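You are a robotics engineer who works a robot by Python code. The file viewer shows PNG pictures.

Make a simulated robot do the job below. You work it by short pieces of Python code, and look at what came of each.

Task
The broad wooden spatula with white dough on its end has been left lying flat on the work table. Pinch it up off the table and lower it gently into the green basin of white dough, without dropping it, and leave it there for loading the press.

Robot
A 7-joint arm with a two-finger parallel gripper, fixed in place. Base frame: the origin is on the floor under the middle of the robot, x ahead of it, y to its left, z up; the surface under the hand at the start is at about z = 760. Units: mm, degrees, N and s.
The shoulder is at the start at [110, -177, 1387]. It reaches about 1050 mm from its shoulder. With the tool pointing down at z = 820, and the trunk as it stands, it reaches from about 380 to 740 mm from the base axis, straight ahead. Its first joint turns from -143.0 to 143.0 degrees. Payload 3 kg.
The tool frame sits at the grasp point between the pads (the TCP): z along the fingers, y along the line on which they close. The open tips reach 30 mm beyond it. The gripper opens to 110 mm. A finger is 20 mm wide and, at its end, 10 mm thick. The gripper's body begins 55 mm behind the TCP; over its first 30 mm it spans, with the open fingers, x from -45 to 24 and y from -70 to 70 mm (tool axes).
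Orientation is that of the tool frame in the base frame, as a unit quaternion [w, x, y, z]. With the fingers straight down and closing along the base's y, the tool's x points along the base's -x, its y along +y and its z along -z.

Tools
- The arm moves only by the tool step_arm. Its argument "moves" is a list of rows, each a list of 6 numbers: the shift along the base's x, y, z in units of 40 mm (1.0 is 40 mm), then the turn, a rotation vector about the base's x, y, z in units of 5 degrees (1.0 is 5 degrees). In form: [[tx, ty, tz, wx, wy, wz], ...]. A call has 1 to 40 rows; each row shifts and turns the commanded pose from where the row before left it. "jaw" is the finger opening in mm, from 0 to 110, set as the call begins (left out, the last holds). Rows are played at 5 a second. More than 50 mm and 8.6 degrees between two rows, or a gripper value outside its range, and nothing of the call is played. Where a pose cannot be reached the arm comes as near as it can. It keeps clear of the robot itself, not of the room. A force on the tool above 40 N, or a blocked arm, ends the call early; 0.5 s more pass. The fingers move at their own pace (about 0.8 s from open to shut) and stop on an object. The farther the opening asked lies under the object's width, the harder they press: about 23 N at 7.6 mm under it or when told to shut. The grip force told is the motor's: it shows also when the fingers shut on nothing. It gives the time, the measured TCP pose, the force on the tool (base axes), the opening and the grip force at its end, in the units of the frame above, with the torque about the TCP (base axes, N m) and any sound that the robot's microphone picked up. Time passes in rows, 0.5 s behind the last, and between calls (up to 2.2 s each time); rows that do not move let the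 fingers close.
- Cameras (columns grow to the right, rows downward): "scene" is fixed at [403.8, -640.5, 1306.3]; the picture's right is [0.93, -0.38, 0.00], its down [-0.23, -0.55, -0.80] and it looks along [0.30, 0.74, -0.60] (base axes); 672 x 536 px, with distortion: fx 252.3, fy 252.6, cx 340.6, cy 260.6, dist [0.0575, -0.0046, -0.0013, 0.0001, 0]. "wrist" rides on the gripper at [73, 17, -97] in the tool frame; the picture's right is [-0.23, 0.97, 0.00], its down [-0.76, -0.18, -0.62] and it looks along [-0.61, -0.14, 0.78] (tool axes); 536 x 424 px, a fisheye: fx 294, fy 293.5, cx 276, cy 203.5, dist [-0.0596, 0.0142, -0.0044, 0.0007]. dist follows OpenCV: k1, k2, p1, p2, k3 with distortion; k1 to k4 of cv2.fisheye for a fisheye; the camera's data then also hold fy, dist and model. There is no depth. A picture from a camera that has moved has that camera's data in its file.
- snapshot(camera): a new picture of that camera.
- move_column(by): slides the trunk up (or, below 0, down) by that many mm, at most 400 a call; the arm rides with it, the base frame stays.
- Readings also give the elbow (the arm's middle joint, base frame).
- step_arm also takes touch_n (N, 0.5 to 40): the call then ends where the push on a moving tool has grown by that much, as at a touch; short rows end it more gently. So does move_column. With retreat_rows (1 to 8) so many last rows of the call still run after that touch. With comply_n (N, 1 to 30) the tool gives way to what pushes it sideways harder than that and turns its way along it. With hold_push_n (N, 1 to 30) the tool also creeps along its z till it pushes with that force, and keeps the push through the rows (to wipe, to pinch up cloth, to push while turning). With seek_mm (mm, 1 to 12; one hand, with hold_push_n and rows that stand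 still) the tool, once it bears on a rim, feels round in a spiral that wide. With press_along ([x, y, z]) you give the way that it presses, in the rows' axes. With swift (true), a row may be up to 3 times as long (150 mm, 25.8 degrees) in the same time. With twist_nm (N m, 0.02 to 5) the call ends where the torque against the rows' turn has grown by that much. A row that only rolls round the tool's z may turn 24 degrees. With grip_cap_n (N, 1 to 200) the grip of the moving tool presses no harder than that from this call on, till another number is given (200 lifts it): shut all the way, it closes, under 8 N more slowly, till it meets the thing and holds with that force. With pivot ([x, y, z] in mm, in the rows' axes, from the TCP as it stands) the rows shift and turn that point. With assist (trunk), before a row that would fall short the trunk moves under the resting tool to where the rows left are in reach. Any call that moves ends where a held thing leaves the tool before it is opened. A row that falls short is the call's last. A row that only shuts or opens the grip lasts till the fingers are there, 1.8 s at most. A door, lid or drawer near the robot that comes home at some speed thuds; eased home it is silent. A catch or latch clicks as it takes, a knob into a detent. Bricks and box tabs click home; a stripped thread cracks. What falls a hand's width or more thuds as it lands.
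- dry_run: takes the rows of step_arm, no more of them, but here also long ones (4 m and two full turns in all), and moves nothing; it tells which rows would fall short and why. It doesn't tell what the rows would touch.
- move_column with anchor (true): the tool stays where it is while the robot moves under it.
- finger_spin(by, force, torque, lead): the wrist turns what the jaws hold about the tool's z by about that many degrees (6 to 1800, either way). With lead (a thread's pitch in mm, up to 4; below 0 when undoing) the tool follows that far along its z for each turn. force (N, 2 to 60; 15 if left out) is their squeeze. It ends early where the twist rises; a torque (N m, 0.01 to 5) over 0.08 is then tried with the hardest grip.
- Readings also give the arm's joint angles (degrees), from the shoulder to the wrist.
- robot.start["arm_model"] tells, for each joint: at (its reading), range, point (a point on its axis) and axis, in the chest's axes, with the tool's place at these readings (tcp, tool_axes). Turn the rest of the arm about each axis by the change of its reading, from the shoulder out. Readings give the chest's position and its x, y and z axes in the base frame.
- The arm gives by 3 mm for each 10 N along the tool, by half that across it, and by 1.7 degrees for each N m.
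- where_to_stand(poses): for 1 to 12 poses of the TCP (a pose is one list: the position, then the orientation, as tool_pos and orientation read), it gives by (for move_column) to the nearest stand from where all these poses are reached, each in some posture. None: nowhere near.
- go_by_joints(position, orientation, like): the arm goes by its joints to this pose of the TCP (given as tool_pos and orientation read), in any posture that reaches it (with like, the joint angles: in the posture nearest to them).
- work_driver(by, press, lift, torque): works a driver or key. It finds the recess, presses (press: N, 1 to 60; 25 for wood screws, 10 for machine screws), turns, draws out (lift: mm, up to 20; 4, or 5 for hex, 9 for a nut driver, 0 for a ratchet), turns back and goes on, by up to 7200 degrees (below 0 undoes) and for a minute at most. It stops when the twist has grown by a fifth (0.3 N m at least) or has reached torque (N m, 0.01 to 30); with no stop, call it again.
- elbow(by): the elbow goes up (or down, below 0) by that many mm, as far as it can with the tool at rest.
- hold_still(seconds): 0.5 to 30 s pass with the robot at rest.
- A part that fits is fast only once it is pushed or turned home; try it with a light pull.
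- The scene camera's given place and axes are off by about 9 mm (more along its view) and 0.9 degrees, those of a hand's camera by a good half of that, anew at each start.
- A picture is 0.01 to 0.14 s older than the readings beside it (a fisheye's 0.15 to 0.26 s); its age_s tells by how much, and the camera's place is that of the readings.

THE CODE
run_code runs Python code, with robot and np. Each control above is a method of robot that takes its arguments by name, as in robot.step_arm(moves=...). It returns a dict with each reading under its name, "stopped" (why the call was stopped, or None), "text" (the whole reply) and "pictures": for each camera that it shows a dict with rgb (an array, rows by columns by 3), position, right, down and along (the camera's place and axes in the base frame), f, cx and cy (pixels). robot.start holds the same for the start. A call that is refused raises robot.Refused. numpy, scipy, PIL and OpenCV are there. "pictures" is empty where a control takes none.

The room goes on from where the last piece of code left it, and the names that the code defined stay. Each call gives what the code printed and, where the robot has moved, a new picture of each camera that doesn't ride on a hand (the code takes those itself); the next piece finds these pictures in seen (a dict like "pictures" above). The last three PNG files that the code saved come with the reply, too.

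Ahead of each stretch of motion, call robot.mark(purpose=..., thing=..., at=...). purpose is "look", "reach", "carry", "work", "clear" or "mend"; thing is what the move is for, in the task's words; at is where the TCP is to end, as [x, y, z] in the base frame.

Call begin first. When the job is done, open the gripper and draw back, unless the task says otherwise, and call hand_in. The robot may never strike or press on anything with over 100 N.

Request:
begin()

```text
The code runs in /workdir/runs/start0.
t: 0.0
tool_pos: [627.9, 92.1, 1146.1]
orientation: [-0.001, 0.0, 1.0, 0.0]
contact_force: [-0.1, -0.1, 0.3]
ft_torque: [0.02, -0.03, -0.02]
finger_gap: 110.4
finger_force: 0.0
joint angles: [29.6, 37.4, -35.1, 5.6, 23.8, -39.4, 50.8]
elbow: [490.1, -73.7, 1345.5]
trunk travel left (down, up): [-694.0, 196.0]
chest position: [2.0, -1.0, 1302.0]
chest axes: [[1.0, 0.0004, -0.0021], [-0.0004, 1.0, 0.0009], [0.0021, -0.0009, 1.0]]
at 0 s; pictures: scene
```

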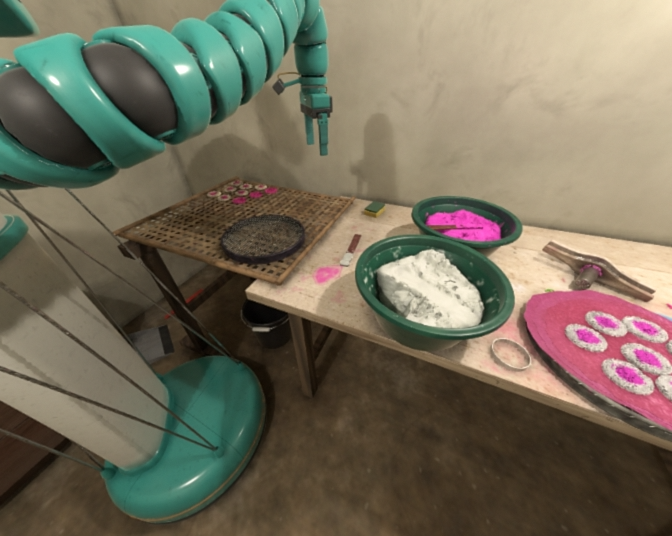

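```python
from PIL import Image
import cv2
print(robot.start.keys())
print(robot.start['arm_model'])
s=robot.snapshot(camera='scene'); w=robot.snapshot(camera='wrist')
S0=s['pictures']['scene']; W0=w['pictures']['wrist']
for P in (S0,W0): print({k:v for k,v in P.items() if k!='rgb'})
def crop(P,box,sc,name):
    im=Image.fromarray(np.asarray(P['rgb']).astype('uint8')).crop(box)
    im=im.resize((int(im.width*sc),int(im.height*sc)),Image.BICUBIC); im.save(name)
crop(S0,(290,180,540,370),5,'a.png')
crop(W0,(0,0,536,424),2,'b.png')
```

```text
dict_keys(['stopped', 'text', 't', 'tool_pos', 'orientation', 'contact_force', 'ft_torque', 'finger_gap', 'finger_force', 'joint angles', 'elbow', 'trunk travel left (down, up)', 'chest position', 'chest axes', 'pictures', 'arm_model'])
{'at': [29.64, 37.42, -35.05, 5.64, 23.79, -39.42, 50.79], 'range': [[-141.0, 141.0], [-24.0, 37.0], [-36.0, 36.0], [-17.0, 37.0], [-164.0, 164.0], [-39.0, 39.0], [-172.0, 172.0]], 'point': [[107.1, -176.0, 85.5], [196.5, -226.8, -68.1], [310.2, -248.4, -22.9], [486.9, -71.8, 45.5], [523.0, -27.3, 76.4], [622.6, 94.6, 41.6], [622.7, 94.6, -18.4]], 'axis': [[0.0021, -0.0009, -1.0], [-1.4836, -2.6075, -0.0007], [0.6621, -0.3762, -1.8494], [2.3494, -2.9035, 1.4317], [0.5552, 0.6832, 0.4744], [2.325, -1.8958, 0.009], [0.0031, -0.001, -1.0]], 'slides': [False, False, False, False, False, False, False], 'tcp': [623.2, 94.5, -153.4], 'tool_axes': [[-1.0, -0.0003, -0.0031], [-0.0003, 1.0, -0.001], [0.0031, -0.001, -1.0]]}
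{'position': array([ 403.8, -640.5, 1306.3]), 'right': array([ 0.9265, -0.3762,  0.    ]), 'down': array([-0.2252, -0.5547, -0.801 ]), 'along': array([ 0.3013,  0.7422, -0.5987]), 'f': 252.3, 'cx': 340.6, 'cy': 260.6, 'fy': 252.6, 'dist': array([ 0.0575, -0.0046, -0.0013,  0.0001,  0.    ]), 'model': 'radial', 'age_s': 0.041}
{'position': array([ 555. ,  109. , 1243.4]), 'right': array([0.2266, 0.974 , 0.0025]), 'down': array([ 0.7625, -0.179 ,  0.6217]), 'along': array([ 0.606 , -0.1391, -0.7832]), 'f': 294.0, 'cx': 276.0, 'cy': 203.5, 'fy': 293.5, 'dist': array([-0.0596,  0.0142, -0.0044,  0.0007]), 'model': 'fisheye', 'age_s': 0.234}
at 0 s; pictures: a.png, b.png
```

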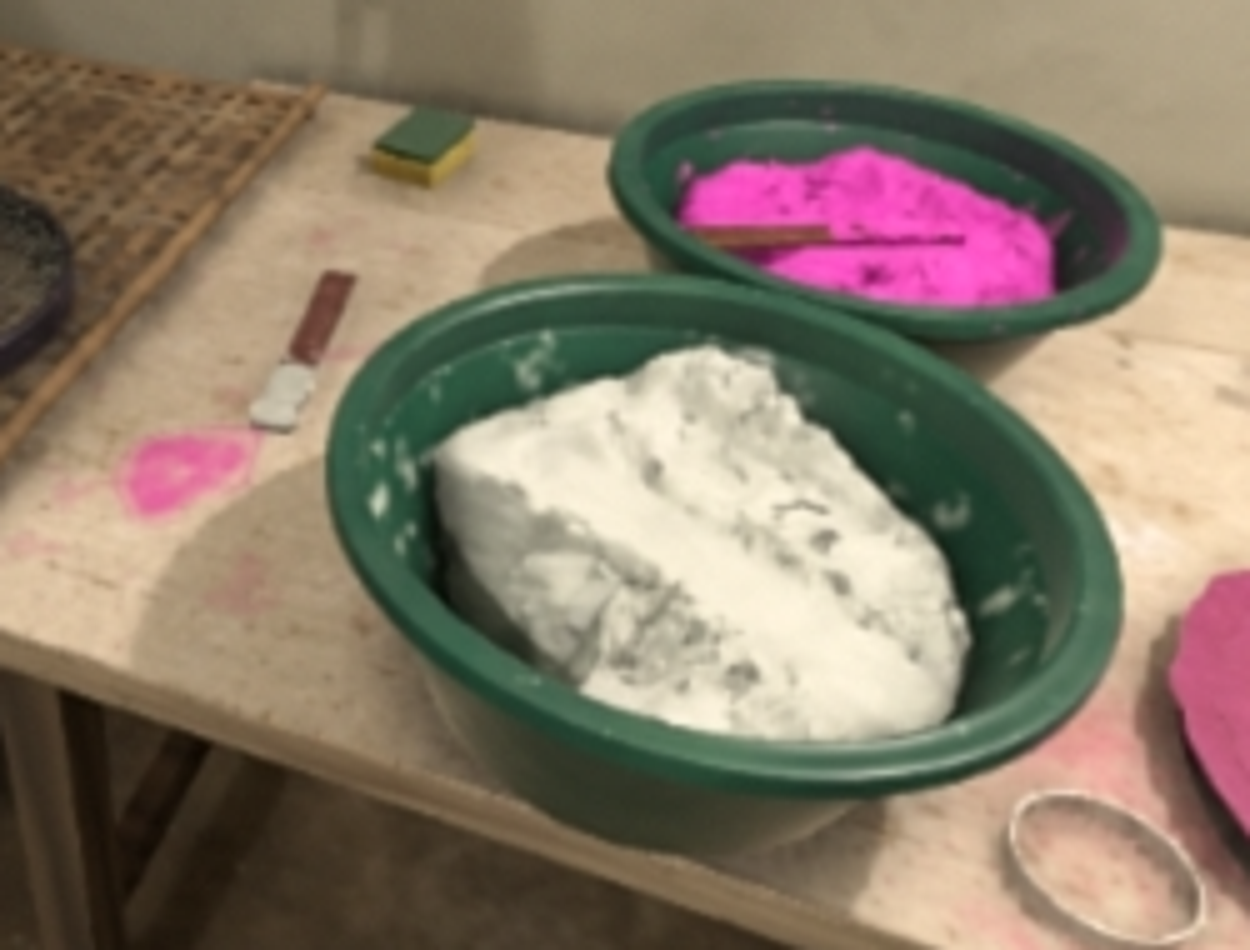

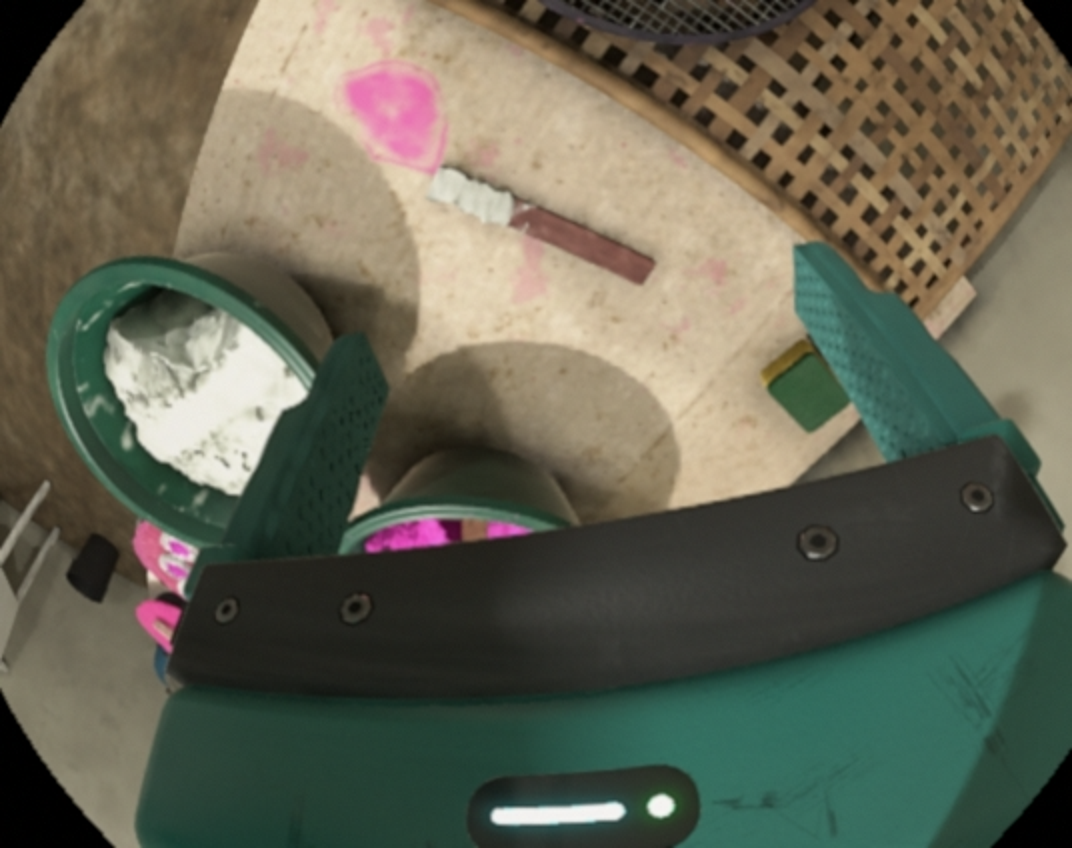

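```python
def ray(P,u,v):
    K=np.array([[P['f'],0,P['cx']],[0,P['fy'],P['cy']],[0,0,1.]])
    pt=np.array([[[u,v]]],float)
    if P['model']=='fisheye':
        xd=(u-P['cx'])/P['f']; yd=(v-P['cy'])/P['fy']; rd=np.hypot(xd,yd); th=rd; k=P['dist']
        for _ in range(30): th=rd/(1+k[0]*th**2+k[1]*th**4+k[2]*th**6+k[3]*th**8)
        c=np.array([xd/rd*np.sin(th),yd/rd*np.sin(th),np.cos(th)])
    else:
        n=cv2.undistortPoints(pt,K,np.array(P['dist'],float))[0,0]; c=np.array([n[0],n[1],1])
    d=c[0]*P['right']+c[1]*P['down']+c[2]*P['along']
    return np.array(P['position'],float),d/np.linalg.norm(d)
def onz(P,u,v,z):
    o,d=ray(P,u,v); return o+d*(z-o[2])/d[2]
def proj(P,X):
    X=np.atleast_2d(np.array(X,float))-P['position']
    c=np.stack([X@P['right'],X@P['down'],X@P['along']],1); k=P['dist']
    if P['model']=='fisheye':
        r=np.hypot(c[:,0],c[:,1]); th=np.arctan2(r,c[:,2]); td=th*(1+k[0]*th**2+k[1]*th**4+k[2]*th**6+k[3]*th**8)
        return np.stack([P['cx']+P['f']*td*c[:,0]/r,P['cy']+P['fy']*td*c[:,1]/r],1)
    K=np.array([[P['f'],0,P['cx']],[0,P['fy'],P['cy']],[0,0,1.]])
    return cv2.projectPoints(c,np.zeros(3),np.zeros(3),K,np.array(k,float))[0][:,0]
def tri(obs):
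    A=np.zeros((3,3));b=np.zeros(3);R=[]
    for P,u,v in obs:
        o,d=ray(P,u,v);M=np.eye(3)-np.outer(d,d);A+=M;b+=M@o;R.append((o,M))
    X=np.linalg.solve(A,b);return X,[round(float(np.linalg.norm(M@(X-o))),1) for o,M in R]
def avg(cam,n=8):
    Ps=[robot.snapshot(camera=cam)['pictures'][cam] for _ in range(n)]
    P=dict(Ps[-1]);P['rgb']=np.mean([np.asarray(p['rgb'],float) for p in Ps],0).round().astype('uint8');return P
np.set_printoptions(precision=1,suppress=True)
crop(S0,(325,225,375,275),20,'a.png')
crop(W0,(205,70,335,150),9,'b.png')
crop(W0,(10,110,200,300),6,'c.png')
```

```text
at 0 s; pictures: a.png, b.png, c.png
```

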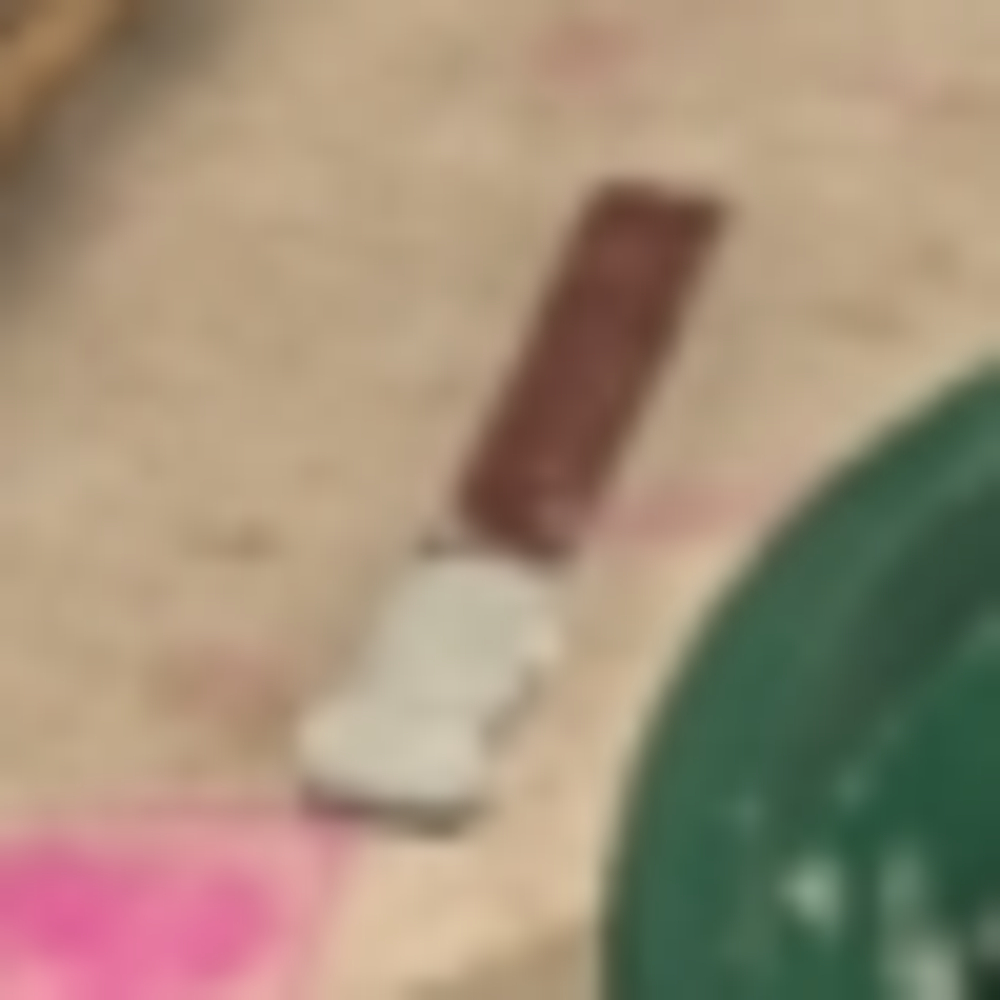

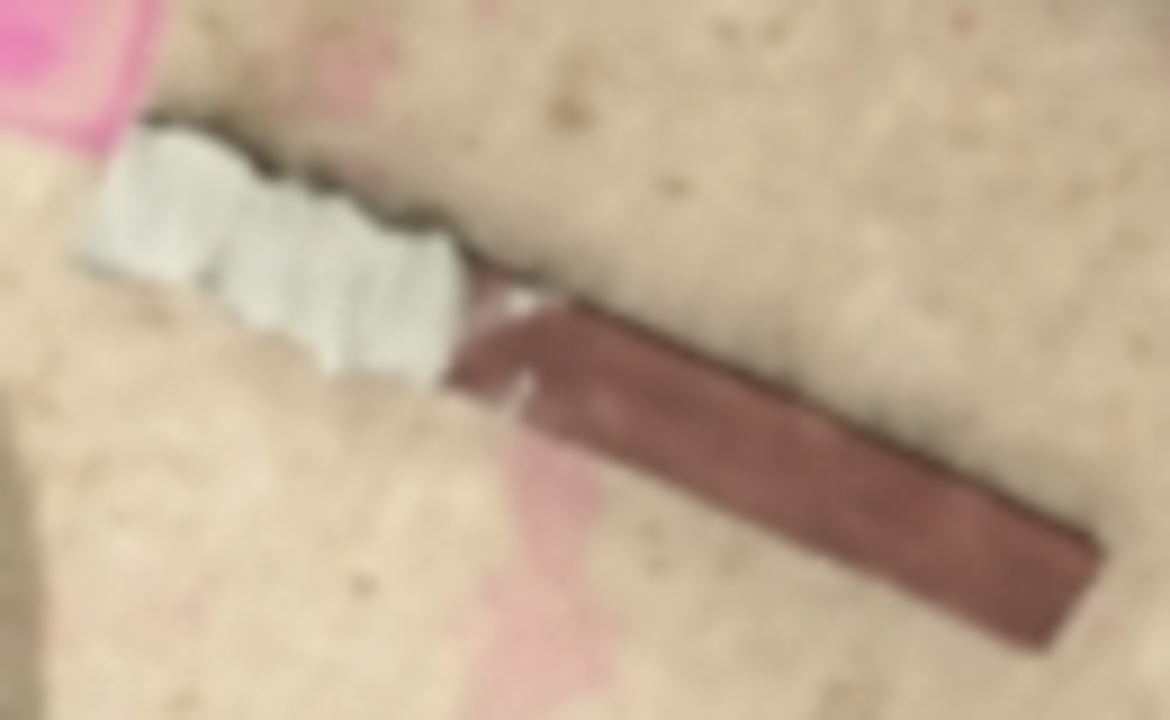

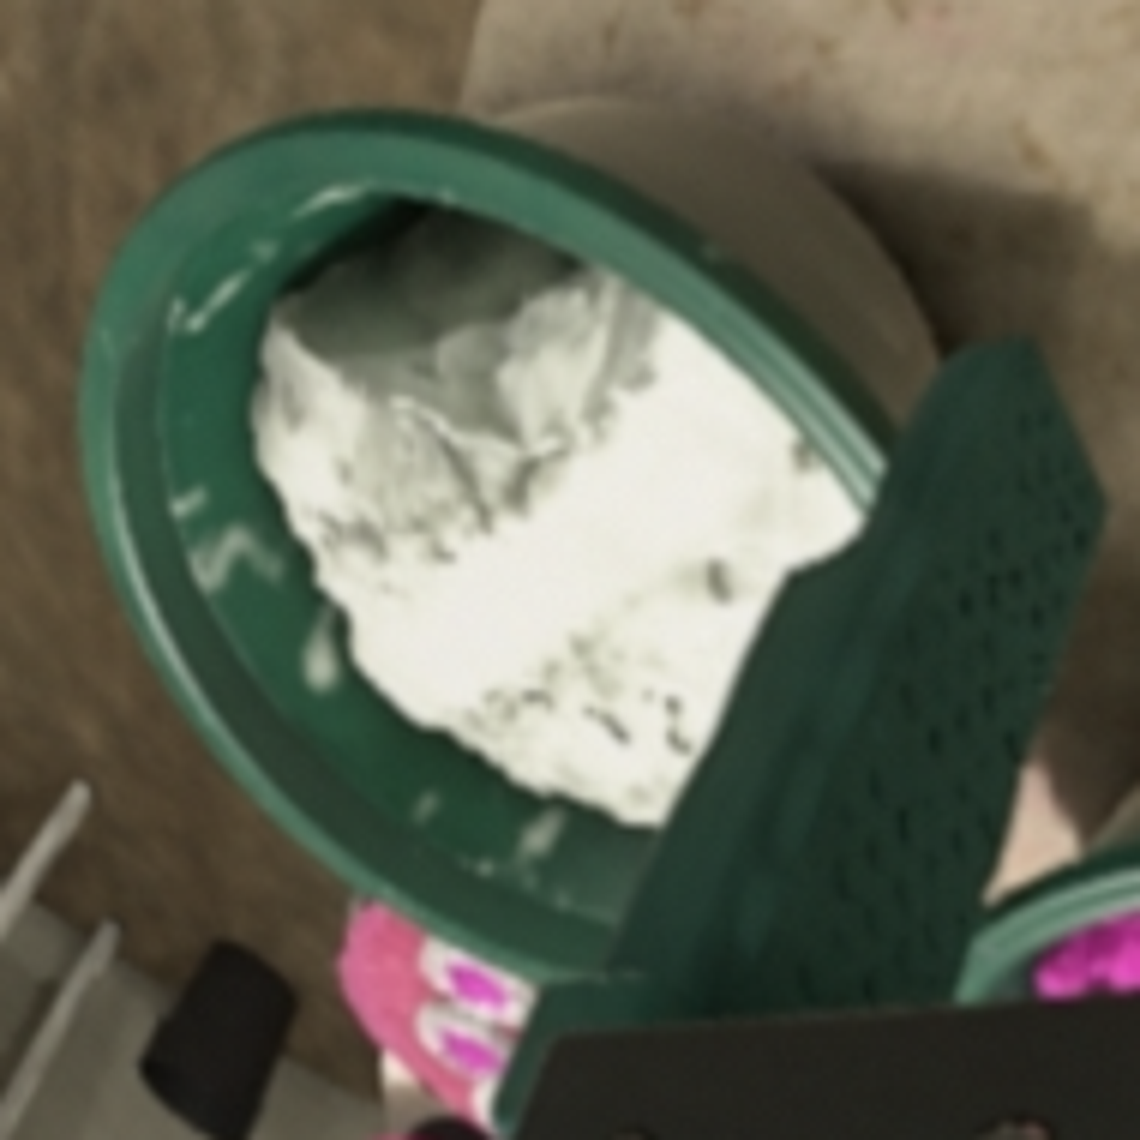

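```python
def c2p(box,sc,x,y): return box[0]+x/sc-0.5, box[1]+y/sc-0.5
sa=lambda x,y:c2p((325,225),20,x,y); wb=lambda x,y:c2p((205,70),9,x,y)
pairs={'hL':(sa(600,178),wb(1108,545)),'hR':(sa(732,203),wb(1042,658)),'dL':(sa(298,800),wb(140,118)),'dR':(sa(470,830),wb(78,262))}
for k,(a,b) in pairs.items():
    print(k,tri([(S0,*a),(W0,*b)]),onz(S0,*a,764),onz(W0,*b,764))
for p in [(580,305),(530,425),(470,255),(440,385),(850,425),(800,550)]: print(p,onz(W0,*wb(*p),764))
sA=lambda x,y:c2p((290,180),5,x,y); wc=lambda x,y:c2p((10,110),6,x,y)
rimS=[sA(*p) for p in [(326,460),(345,385),(420,315),(520,282),(620,273),(720,280),(850,315),(950,365),(1050,450),(1110,540),(1123,610),(1100,690),(1020,760),(900,795),(780,797),(650,770),(520,712),(420,640),(350,545)]]
rimW=[wc(*p) for p in [(80,400),(100,280),(180,175),(280,120),(380,108),(500,128),(620,185),(750,280),(860,390),(100,540),(170,700),(260,820),(380,915),(500,975)]]
from scipy.optimize import least_squares
def res(q):
    return [np.hypot(*(onz(P,*p,q[2])[:2]-q[:2]))-q[3] for P,L in((S0,rimS),(W0,rimW)) for p in L]
r=least_squares(res,[750,-250,900,180]);print(r.x,np.array(r.fun))
for k,a,b in [('spot',(653,468),(716,580)),('spot2',(822,541),(672,712)),('spot3',(838,582),(610,725)),('sp',(742,675),(440,550)),('sp2',(697,632),(515,495))]:
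    print(k,tri([(S0,*sA(*a)),(W0,*wc(*b))]))
SA=avg('scene');WA=avg('wrist')
def cropg(P,box,sc,name,lo=120,hi=255,g=2):
    a=np.clip((np.asarray(P['rgb'],float)-lo)/(hi-lo),0,1)**g*255
    Q=dict(P);Q['rgb']=a;crop(Q,box,sc,name)
cropg(SA,(365,240,495,340),9,'a.png',60,250,2.5)
cropg(WA,(40,130,170,260),9,'b.png',60,250,2.5)
```

```text
hL (array([778.8, 149.4, 786.2]), [5.8, 5.8]) [802.1 186.  764. ] [783.  152.1 764. ]
hR (array([800.9, 133.2, 784.5]), [5.3, 5.3]) [823.3 166.4 764. ] [805.7 135.  764. ]
dL (array([653.3,  -5.9, 778.7]), [3.6, 3.6]) [664.2  12.2 764. ] [652.8  -8.6 764. ]
dR (array([677.1, -25.4, 779.2]), [3.4, 3.4]) [688.8  -7.1 764. ] [677.5 -28.9 764. ]
(580, 305) [711.1  61.5 764. ]
(530, 425) [733.3  46.2 764. ]
(470, 255) [696.2  43.9 764. ]
(440, 385) [720.9  31.5 764. ]
(850, 425) [747.1 106.4 764. ]
(800, 550) [771.6  91.5 764. ]
[ 775.4 -280.7  913.8  182.5] [-8.  -6.5 -2.7 -0.5  2.3  5.7  5.   1.2 -4.6 -4.6 -3.9 -1.4  1.6  3.4
  4.2  2.8 -0.7 -3.6 -7.9 -0.   1.7  1.2  3.2  4.2  4.8  3.1  0.8 -0.9
 -0.6  1.9  5.4  0.3 -6.8]
spot (array([ 799.6, -228.3,  863.1]), [5.5, 5.5])
spot2 (array([ 858.7, -296. ,  847.1]), [5.4, 5.4])
spot3 (array([ 850.8, -321.9,  848.8]), [0.3, 0.3])
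sp (array([ 766.6, -352. ,  845.5]), [1.3, 1.3])
sp2 (array([ 765.9, -316.2,  835.2]), [6.6, 6.6])
at 0 s; pictures: a.png, b.png
```

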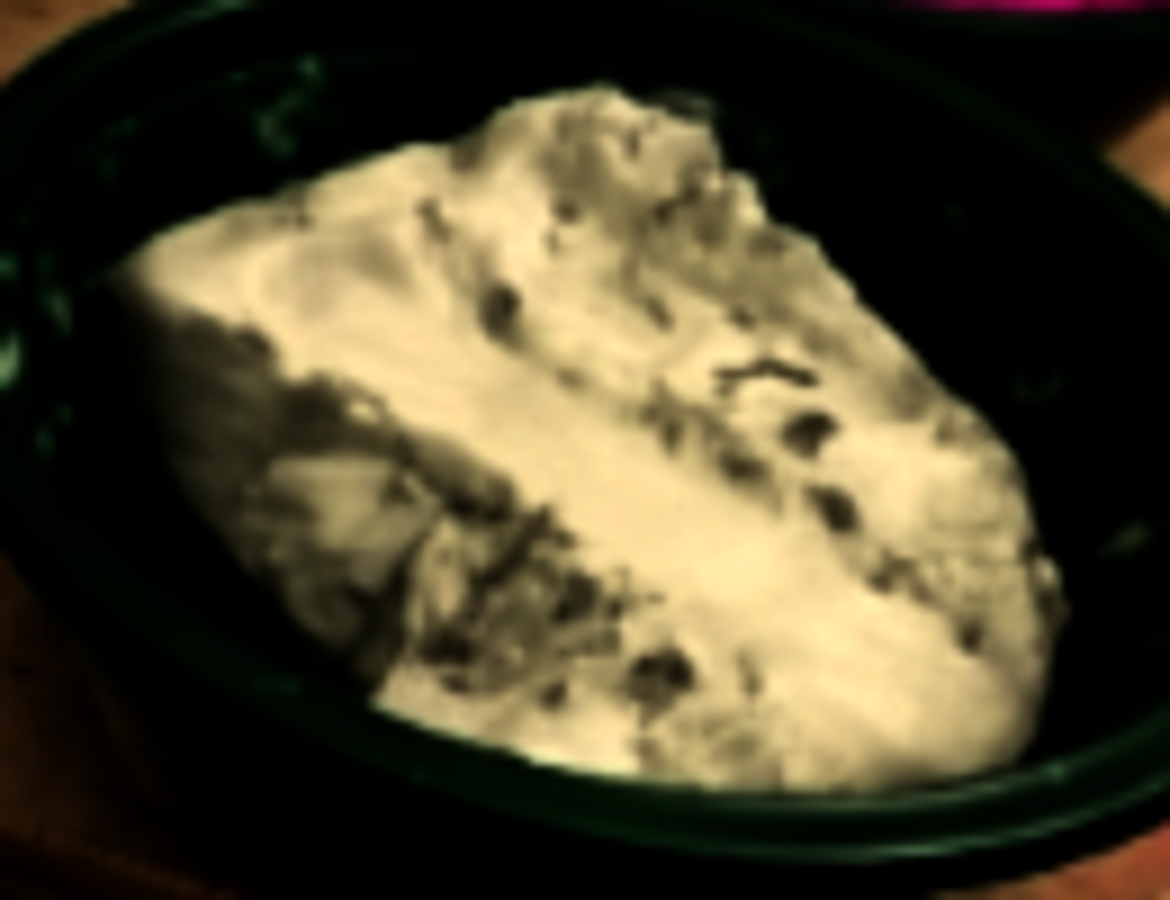

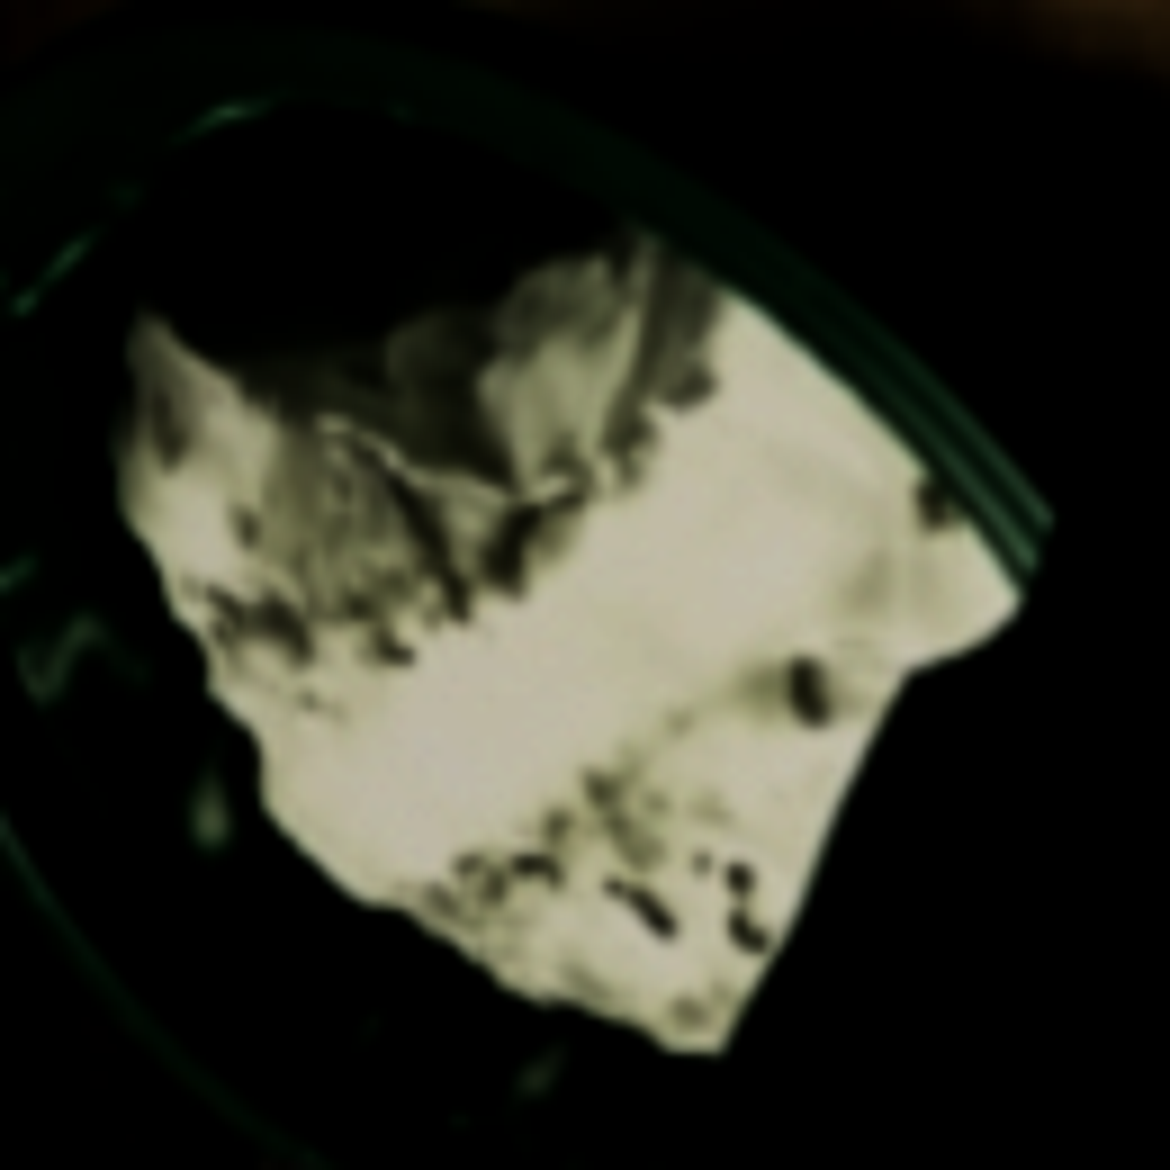

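```python
from scipy.spatial.transform import Rotation as Rot
def q2R(q): return Rot.from_quat([q[1],q[2],q[3],q[0]])
def R2q(R): q=R.as_quat(); return [float(q[3]),float(q[0]),float(q[1]),float(q[2])]
Rd=q2R([0,0,1,0])
def yawR(a): return Rot.from_euler('z',a,degrees=True)*Rd
def pose(p,a): return list(map(float,p))+R2q(yawR(a))
for p in [(520,450),(600,500),(700,570),(800,640),(880,700),(700,380),(850,520),(930,620)]: print(p,onz(S0,*sA(*p),855))
for L in ([pose([730,62,788],51.5),pose([730,62,880],51.5)],
          [pose([730,62,788],51.5),pose([730,62,1000],51.5),pose([795,-280,1000],105),pose([795,-280,880],105)],
          [pose([730,62,788],51.5),pose([730,62,1000],51.5),pose([795,-280,1000],51),pose([795,-280,880],51)]):
    print(robot.where_to_stand(poses=L)['text'])
p0=np.array(robot.start['tool_pos'])
d=(np.array([730,62,880])-p0)/40
print(robot.dry_run(moves=[[*(d/10),0,0,51.5/50]]*10+[[0,0,-.5,0,0,0]]*5)['text'])
```

```text
(520, 450) [ 754.5 -176.9  855. ]
(600, 500) [ 771.4 -230.3  855. ]
(700, 570) [ 786.8 -294.3  855. ]
(800, 640) [ 800.2 -350.2  855. ]
(880, 700) [ 807.9 -391.8  855. ]
(700, 380) [ 891.6 -159.1  855. ]
(850, 520) [ 883.1 -292.4  855. ]
(930, 620) [ 866.2 -362.4  855. ]
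by: -200.0
by: -100.0
by: -100.0
would fall short: row 15 (row 15: the arm can't take that pose from this posture; short by 17.0 mm and 0.0 degrees; the last pose is in reach with the trunk moved by -50.0 mm; with assist the robot looks for a place from which the rows are in reach)
at 0 s; pictures: scene
```

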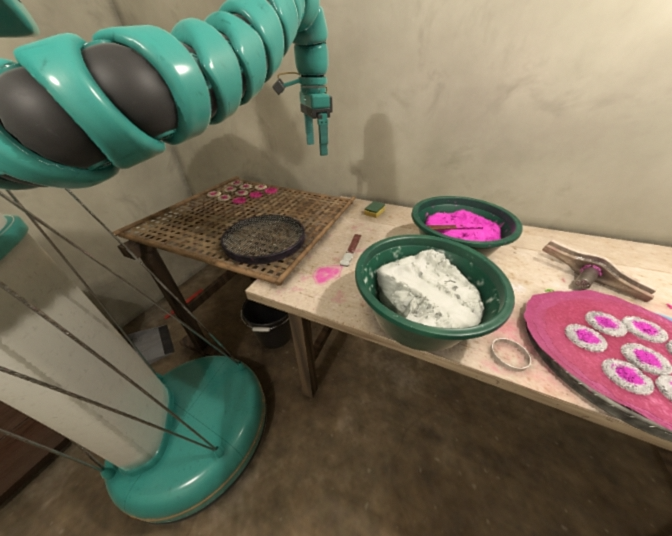

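```python
def seg(a,b,ya,yb,n): 
    d=(np.array(b,float)-np.array(a,float))/40/n
    return [[*map(float,d),0,0,(yb-ya)/5/n]]*n
for off in (100,150,200):
    o=np.array([0,0,off]); pts=[(p0,0),(o+[730,62,870],51.5),(o+[730,62,785],51.5),(o+[735,50,990],51.5),(o+[795,-280,990],105),(o+[795,-280,870],105),(o+[780,-280,1030],105)]
    rows=[]
    for (a,ya),(b,yb) in zip(pts[:-1],pts[1:]): rows+=seg(a,b,ya,yb,6)
    print(off,robot.dry_run(moves=rows)['text'])
```

```text
100 every row is in reach
150 would fall short: row 24 (row 24: joint 2 at its end (1 is at the shoulder); short by 10.0 mm and 2.0 degrees; another posture of the arm reaches the last pose; with assist the robot looks for a place from which the rows are in reach)
200 would fall short: row 18, 19, 20, 21, 22, 23, 24, 25, 26, 35, 36 (row 18: joint 2, 6 at its end (1 is at the shoulder); short by 6.0 mm and 0.0 degrees; the last pose is in reach with the trunk moved by 50.0 mm; with assist the robot looks for a place from which the rows are in reach)
at 0 s; pictures: scene
```

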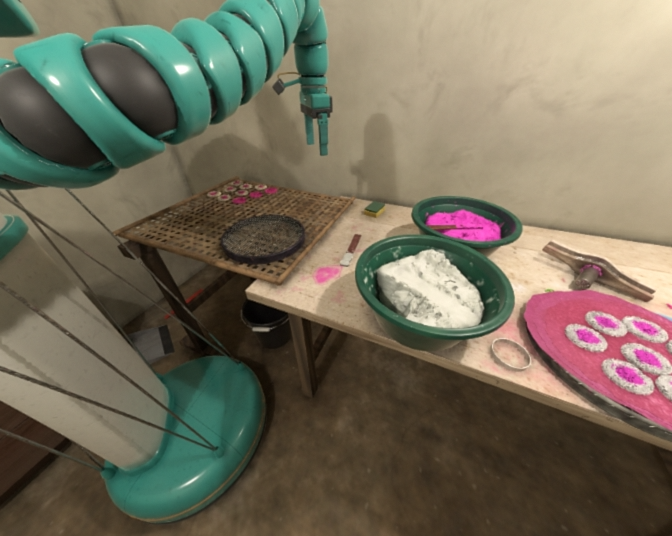

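```python
def show(r): print({k:r.get(k) for k in ('stopped','t','tool_pos','orientation','contact_force','ft_torque','finger_gap','finger_force','joint angles','elbow')})
def smooth(dp,dr,n):
    t=np.linspace(0,1,n+1); s=np.diff(3*t**2-2*t**3)
    return [[*map(float,np.array(dp)/40*k),*map(float,np.array(dr)/5*k)] for k in s]
robot.mark(purpose='reach',thing='broad wooden spatula',at=[730,62,791])
r=robot.move_column(by=-100); show(r)
W1=avg('wrist',3)
p=np.array(r['tool_pos'])
r=robot.step_arm(moves=smooth(np.array([730,62,850])-p,[0,0,51.5],11),jaw=56); show(r)
W2=avg('wrist',3)
crop(W1,(0,0,536,424),2,'a.png');crop(W2,(0,0,536,424),2,'b.png')
```

```text
{'stopped': None, 't': 1.8, 'tool_pos': [628.2, 92.0, 1045.8], 'orientation': [-0.001, -0.001, 1.0, 0.001], 'contact_force': [-0.2, -0.2, -0.3], 'ft_torque': [0.03, -0.01, -0.01], 'finger_gap': 110.4, 'finger_force': 0.0, 'joint angles': [29.7, 37.5, -35.1, 5.6, 24.0, -39.3, 50.7], 'elbow': [489.2, -72.8, 1245.9]}
{'stopped': None, 't': 4.6, 'tool_pos': [730.5, 64.1, 850.3], 'orientation': [-0.002, -0.434, 0.901, -0.002], 'contact_force': [-0.7, 0.0, 0.2], 'ft_torque': [-0.02, 0.0, -0.02], 'finger_gap': 56.4, 'finger_force': 0.0, 'joint angles': [9.2, 31.4, -20.9, -0.8, 2.6, -30.1, -18.9], 'elbow': [545.0, -47.5, 1136.4]}
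at 5 s; pictures: scene, a.png, b.png
```

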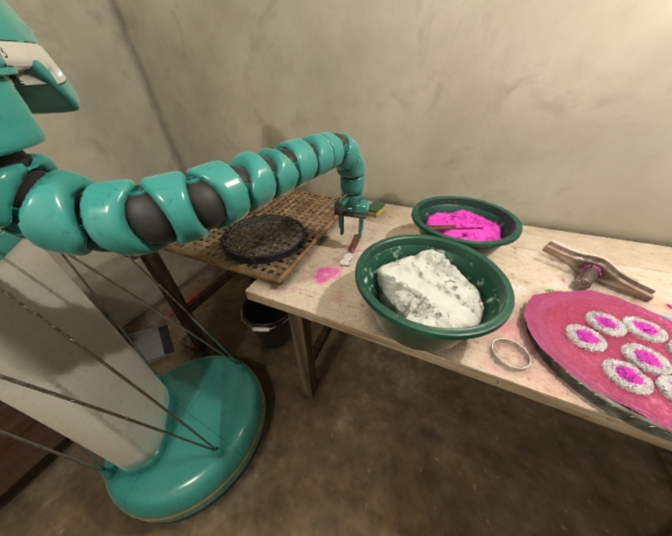

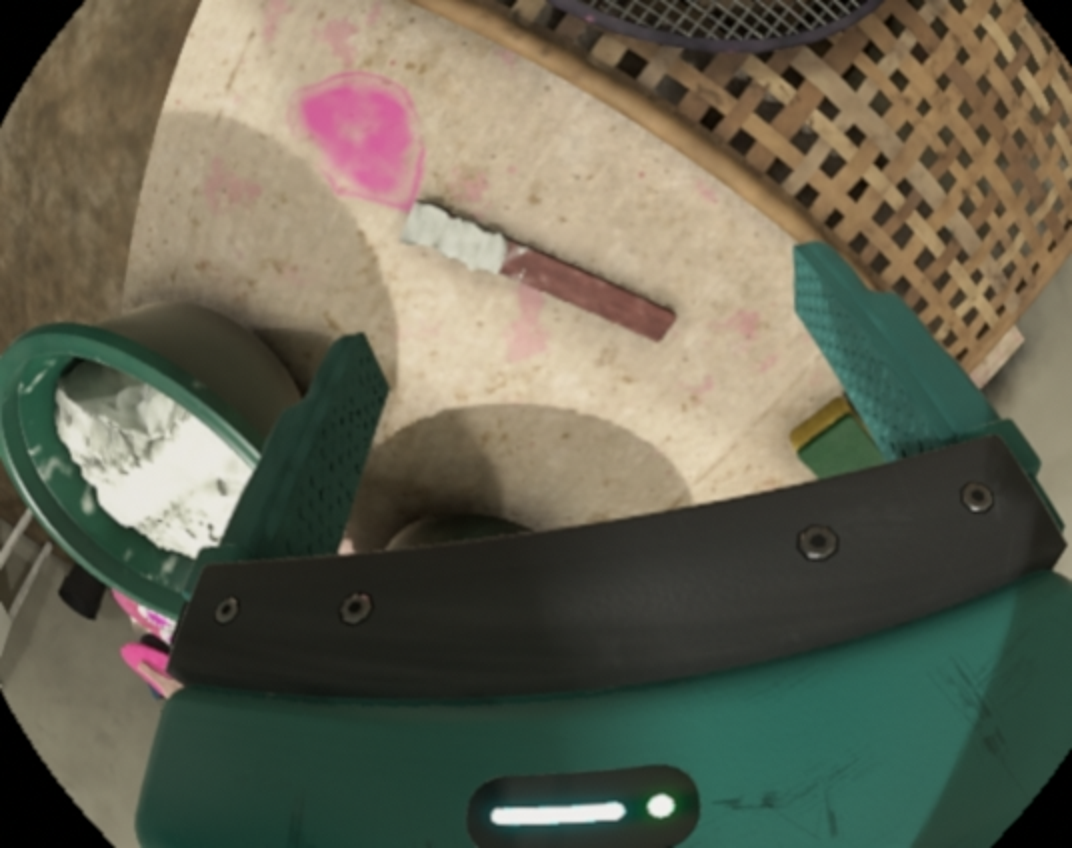

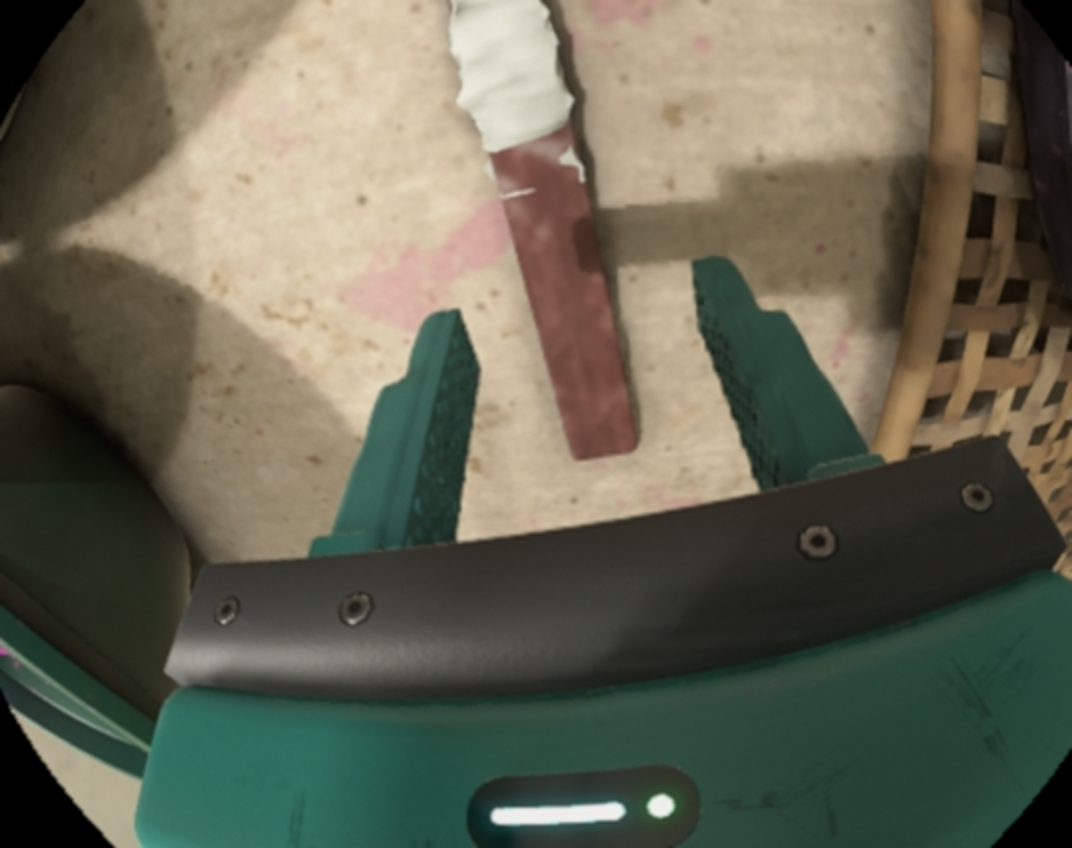

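```python
f2=lambda x,y:c2p((0,0),2,x,y)
for k,a,b in [('hL',(1108,545),(637,450)),('hR',(1042,658),(573,462)),('spot',(566,110),(673,113)),('spot2',(672,185),(668,183)),('spot3',(361,583),(361,200)),('red',(962,20),(821,248)),('mark',(527,378),(533,190))]:
    print(k,tri([(W0,*wb(*a)),(W2,*f2(*b))]))
E=[onz(W2,*f2(*p),765) for p in [(492,160),(527,290),(573,460),(573,135),(607,280),(635,448)]]
for e in E: print(e)
print((E[0]+E[3])/2,(E[2]+E[5])/2)
rr=robot.snapshot(camera='wrist');print(rr['text'])
Rt=q2R(r['orientation']);pt=np.array(r['tool_pos'])
for sy in(-1,1):
    for sx in(-1,1): print(sy,sx,(proj(W2,pt+Rt.apply([10*sx,28.2*sy,30]))+.5)*2,(proj(W0,p0+Rd.apply([10*sx,55.2*sy,30]))+.5)*2)
print((proj(W2,[[730.5,64.1,765]])+.5)*2)
crop(W2,(190,0,390,250),5,'a.png')
S2=avg('scene',4);crop(S2,(320,190,390,275),12,'b.png')
print([(proj(S2,pt+Rt.apply([0,33*sy,30]))+.5-[320,190])*12 for sy in(-1,1)])
```

```text
hL (array([784. , 152.7, 759.3]), [1.2, 1.2])
hR (array([807.2, 135.6, 758.7]), [1.2, 1.2])
spot (array([671.5,  66.7, 759.3]), [2.1, 2.1])
spot2 (array([691.5,  82.6, 756.4]), [2.1, 2.1])
spot3 (array([768.2,  -0.2, 737.5]), [1.4, 1.4])
red (array([669.2, 142.5, 758. ]), [2.4, 2.4])
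mark (array([720.3,  47.8, 766.3]), [2.4, 2.4])
[717.8  30.6 765. ]
[748.4  67.7 765. ]
[800.3 130.9 765. ]
[695.9  45.4 765. ]
[728.3  86.7 765. ]
[779. 147. 765.]
[706.9  38.  765. ] [789.6 139.  765. ]
taken
-1 -1 [[455.6 383.2]] [[370.1 397.3]]
-1 1 [[430.6 320.6]] [[341.8 339.6]]
1 -1 [[666.3 342.8]] [[765.9 321.1]]
1 1 [[655.7 273.9]] [[762.5 252.8]]
[[551.1 246.7]]
[array([[485.2, 620.2]]), array([[272.9, 587.4]])]
at 5 s; pictures: a.png, b.png
```

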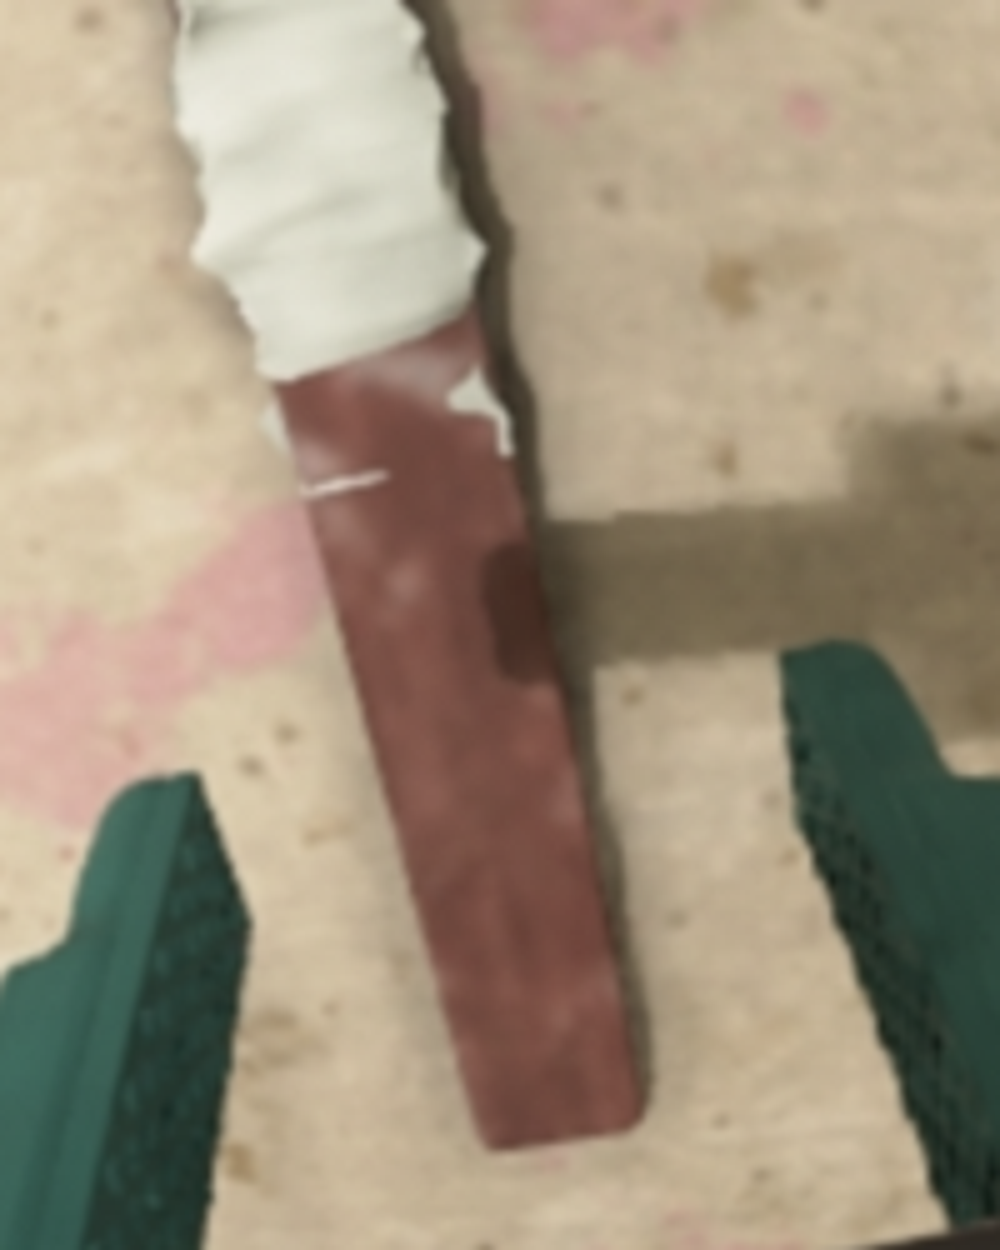

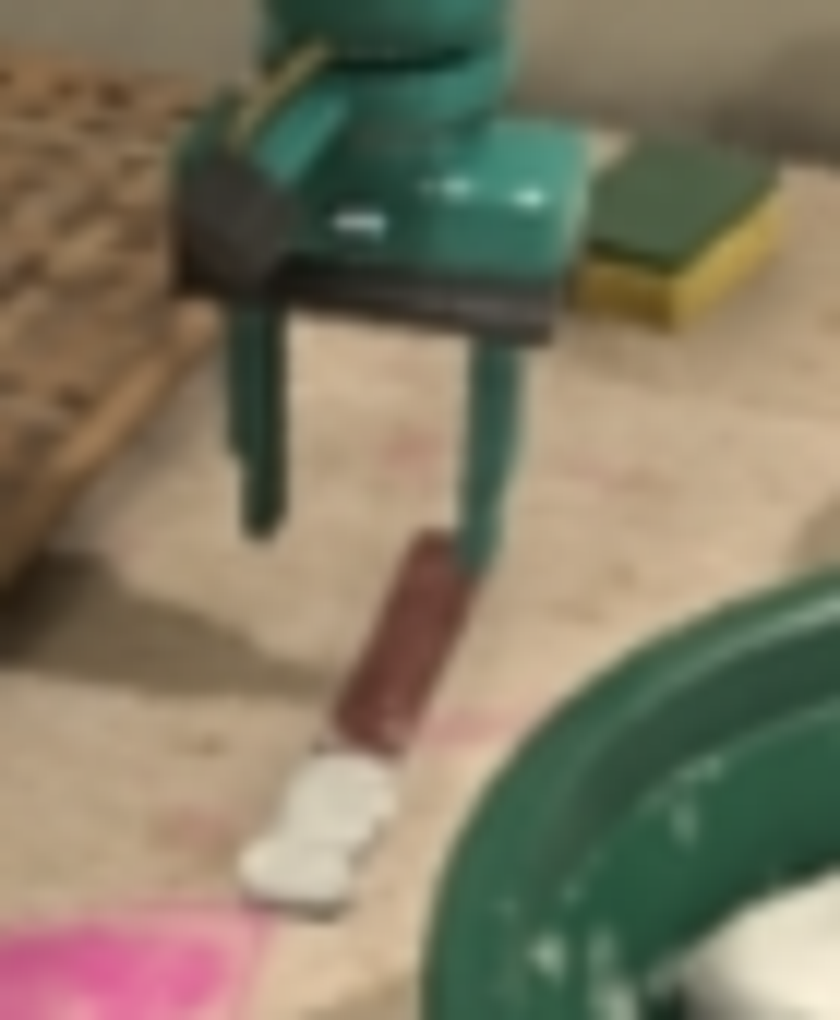

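```python
def corr(P,e):
    Q=dict(P);A=np.stack([P['right'],P['down'],P['along']],1)
    Q['position']=P['position']+A@e[:3];B=A@Rot.from_rotvec(np.radians(e[3:6])).as_matrix()
    Q['right'],Q['down'],Q['along']=B.T;return Q
w5=lambda x,y:c2p((190,0),5,x,y); s12=lambda x,y:c2p((320,190),12,x,y)
known=[(W2,w5(197,772),pt+Rt.apply([10,-28.2,30])),(W2,w5(252,922),pt+Rt.apply([-10,-28.2,30])),(W2,w5(780,652),pt+Rt.apply([10,28.2,30])),
(W0,f2(362,334),p0+Rd.apply([10,-55.2,30])),(W0,f2(389,388),p0+Rd.apply([-10,-55.2,30])),(W0,f2(795,246),p0+Rd.apply([10,55.2,30])),(W0,f2(796,310),p0+Rd.apply([-10,55.2,30])),
(S0,s12(262,537),pt+Rt.apply([0,33,30])),(S0,s12(477,570),pt+Rt.apply([0,-33,30])),
(S0,(324,154.5),p0+Rd.apply([0,-60,30])),(S0,(310.5,143.5),p0+Rd.apply([0,60,30]))]
tracks={'hL':[(S0,sa(600,178)),(W0,wb(1108,545)),(W2,w5(648,1125)),(W1,f2(677,315))],
'hR':[(S0,sa(732,203)),(W0,wb(1042,658)),(W2,w5(484,1153)),(W1,f2(660,342))],
'dL':[(S0,sa(298,800)),(W0,wb(140,118)),(W1,f2(417,199))],
'dR':[(S0,sa(470,830)),(W0,wb(78,262)),(W1,f2(401,238))],
'spot':[(S0,sa(240,543)),(W0,wb(566,110)),(W2,w5(733,283)),(W1,f2(529,197))],
'spot2':[(W0,wb(672,185)),(W2,w5(723,458))],
'red':[(W0,wb(962,20)),(W2,f2(821,248))],
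'mark':[(W0,wb(527,378)),(W2,w5(383,476))],
'dspot':[(S0,sA(653,468)),(W0,wc(716,580)),(W1,f2(223,485))],
'dspot3':[(S0,sA(822,541)),(W0,wc(615,728))]}
def fitall(known,tracks):
    def C(P,q): return corr(P,q[:6] if P['model']=='fisheye' else q[6:12])
    X0=np.concatenate([tri([(P,*u) for P,u in t])[0] for t in tracks.values()])
    def f(q):
        o=[q[:3]/3,q[3:6]/.3,q[6:9]/7,q[9:12]/.6]
        for P,u,X in known:o.append((proj(C(P,q),X)[0]-u)/(1.5 if P['model']=='fisheye' else .7))
        for i,t in enumerate(tracks.values()):
            for P,u in t:o.append((proj(C(P,q),q[12+3*i:15+3*i])[0]-u)/.6)
        return np.concatenate(o)
    z=least_squares(f,np.r_[np.zeros(12),X0],loss='soft_l1');return z
z=fitall(known,tracks);print(z.x[:12],z.fun)
for i,k in enumerate(tracks):print(k,z.x[12+3*i:15+3*i])
eW,eS=z.x[:6],z.x[6:12]
E=[onz(corr(W2,eW),*w5(*p),765) for p in [(275,385),(370,750),(480,1140),(478,320),(567,730),(645,1110)]]
print(np.array(E),(E[0]+E[3])/2,(E[2]+E[5])/2)
```

```text
[ -8.5   2.    3.3  -0.2   0.5  -0.   -1.4   3.3 -12.6  -1.    0.2  -0.1] [-2.8  0.7  1.1 -0.6  1.5 -0.  -0.2  0.5 -1.8 -1.7  0.3 -0.2 -0.5 -0.3
 -0.   1.4 -1.3  0.5  0.3 -2.1  0.5 -0.  -0.7 -1.  -0.6  0.6  0.6 -1.2
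  0.  -1.2 -0.6 -0.4  0.  -0.1 -0.5  0.5 -0.7 -0.3  0.1 -0.1  0.8  1.1
 -0.1  0.5 -0.2 -0.7  0.1 -0.1  0.2  1.9 -0.1  0.1 -0.6 -1.9  0.5  1.1
  0.1  0.  -0.8 -1.9  0.6  0.9  1.1  0.6 -0.   0.   0.2 -0.9  4.8  3.1
  0.1  0.1  0.  -0.  -0.2 -0.3 -0.1  0.2 -0.3 -0.5 -0.1  0.2 -0.9  1.6
  1.3 -0.3 -0.8  2.6  0.5 -0.4 -0.  -0.6]
hL [785.3 146.1 765.1]
hR [808.7 129.9 763. ]
dL [655.  -14.7 761.9]
dR [679.4 -34.6 762.9]
spot [677.1  62.2 758.4]
spot2 [696.6  78.  758.1]
red [674.3 137.5 758.3]
mark [724.4  43.3 770.2]
dspot [ 805.6 -238.6  849.2]
dspot3 [ 852.8 -318.8  852.6]
[[724.   25.9 765. ]
 [758.4  67.3 765. ]
 [805.5 126.1 765. ]
 [701.9  40.3 765. ]
 [739.   86.5 765. ]
 [783.3 143.4 765. ]] [713.   33.1 765. ] [794.4 134.8 765. ]
at 5 s; pictures: none, as the robot has not moved
```

```python
robot.mark(purpose='reach',thing='broad wooden spatula',at=[732,57,790])
r=robot.step_arm(moves=smooth(np.array([732,57,799])-pt,[0,0,0],5)); show(r)
W3=avg('wrist',3);crop(W3,(0,0,536,424),2,'a.png')
```

```text
{'stopped': None, 't': 6.6, 'tool_pos': [731.9, 57.0, 799.2], 'orientation': [-0.001, -0.434, 0.901, -0.002], 'contact_force': [-0.1, 0.3, 0.1], 'ft_torque': [-0.02, -0.01, 0.01], 'finger_gap': 56.4, 'finger_force': 0.1, 'joint angles': [7.1, 30.1, -19.0, -1.6, -0.1, -28.0, -20.4], 'elbow': [551.2, -49.1, 1105.5]}
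at 7 s; pictures: scene, a.png
```

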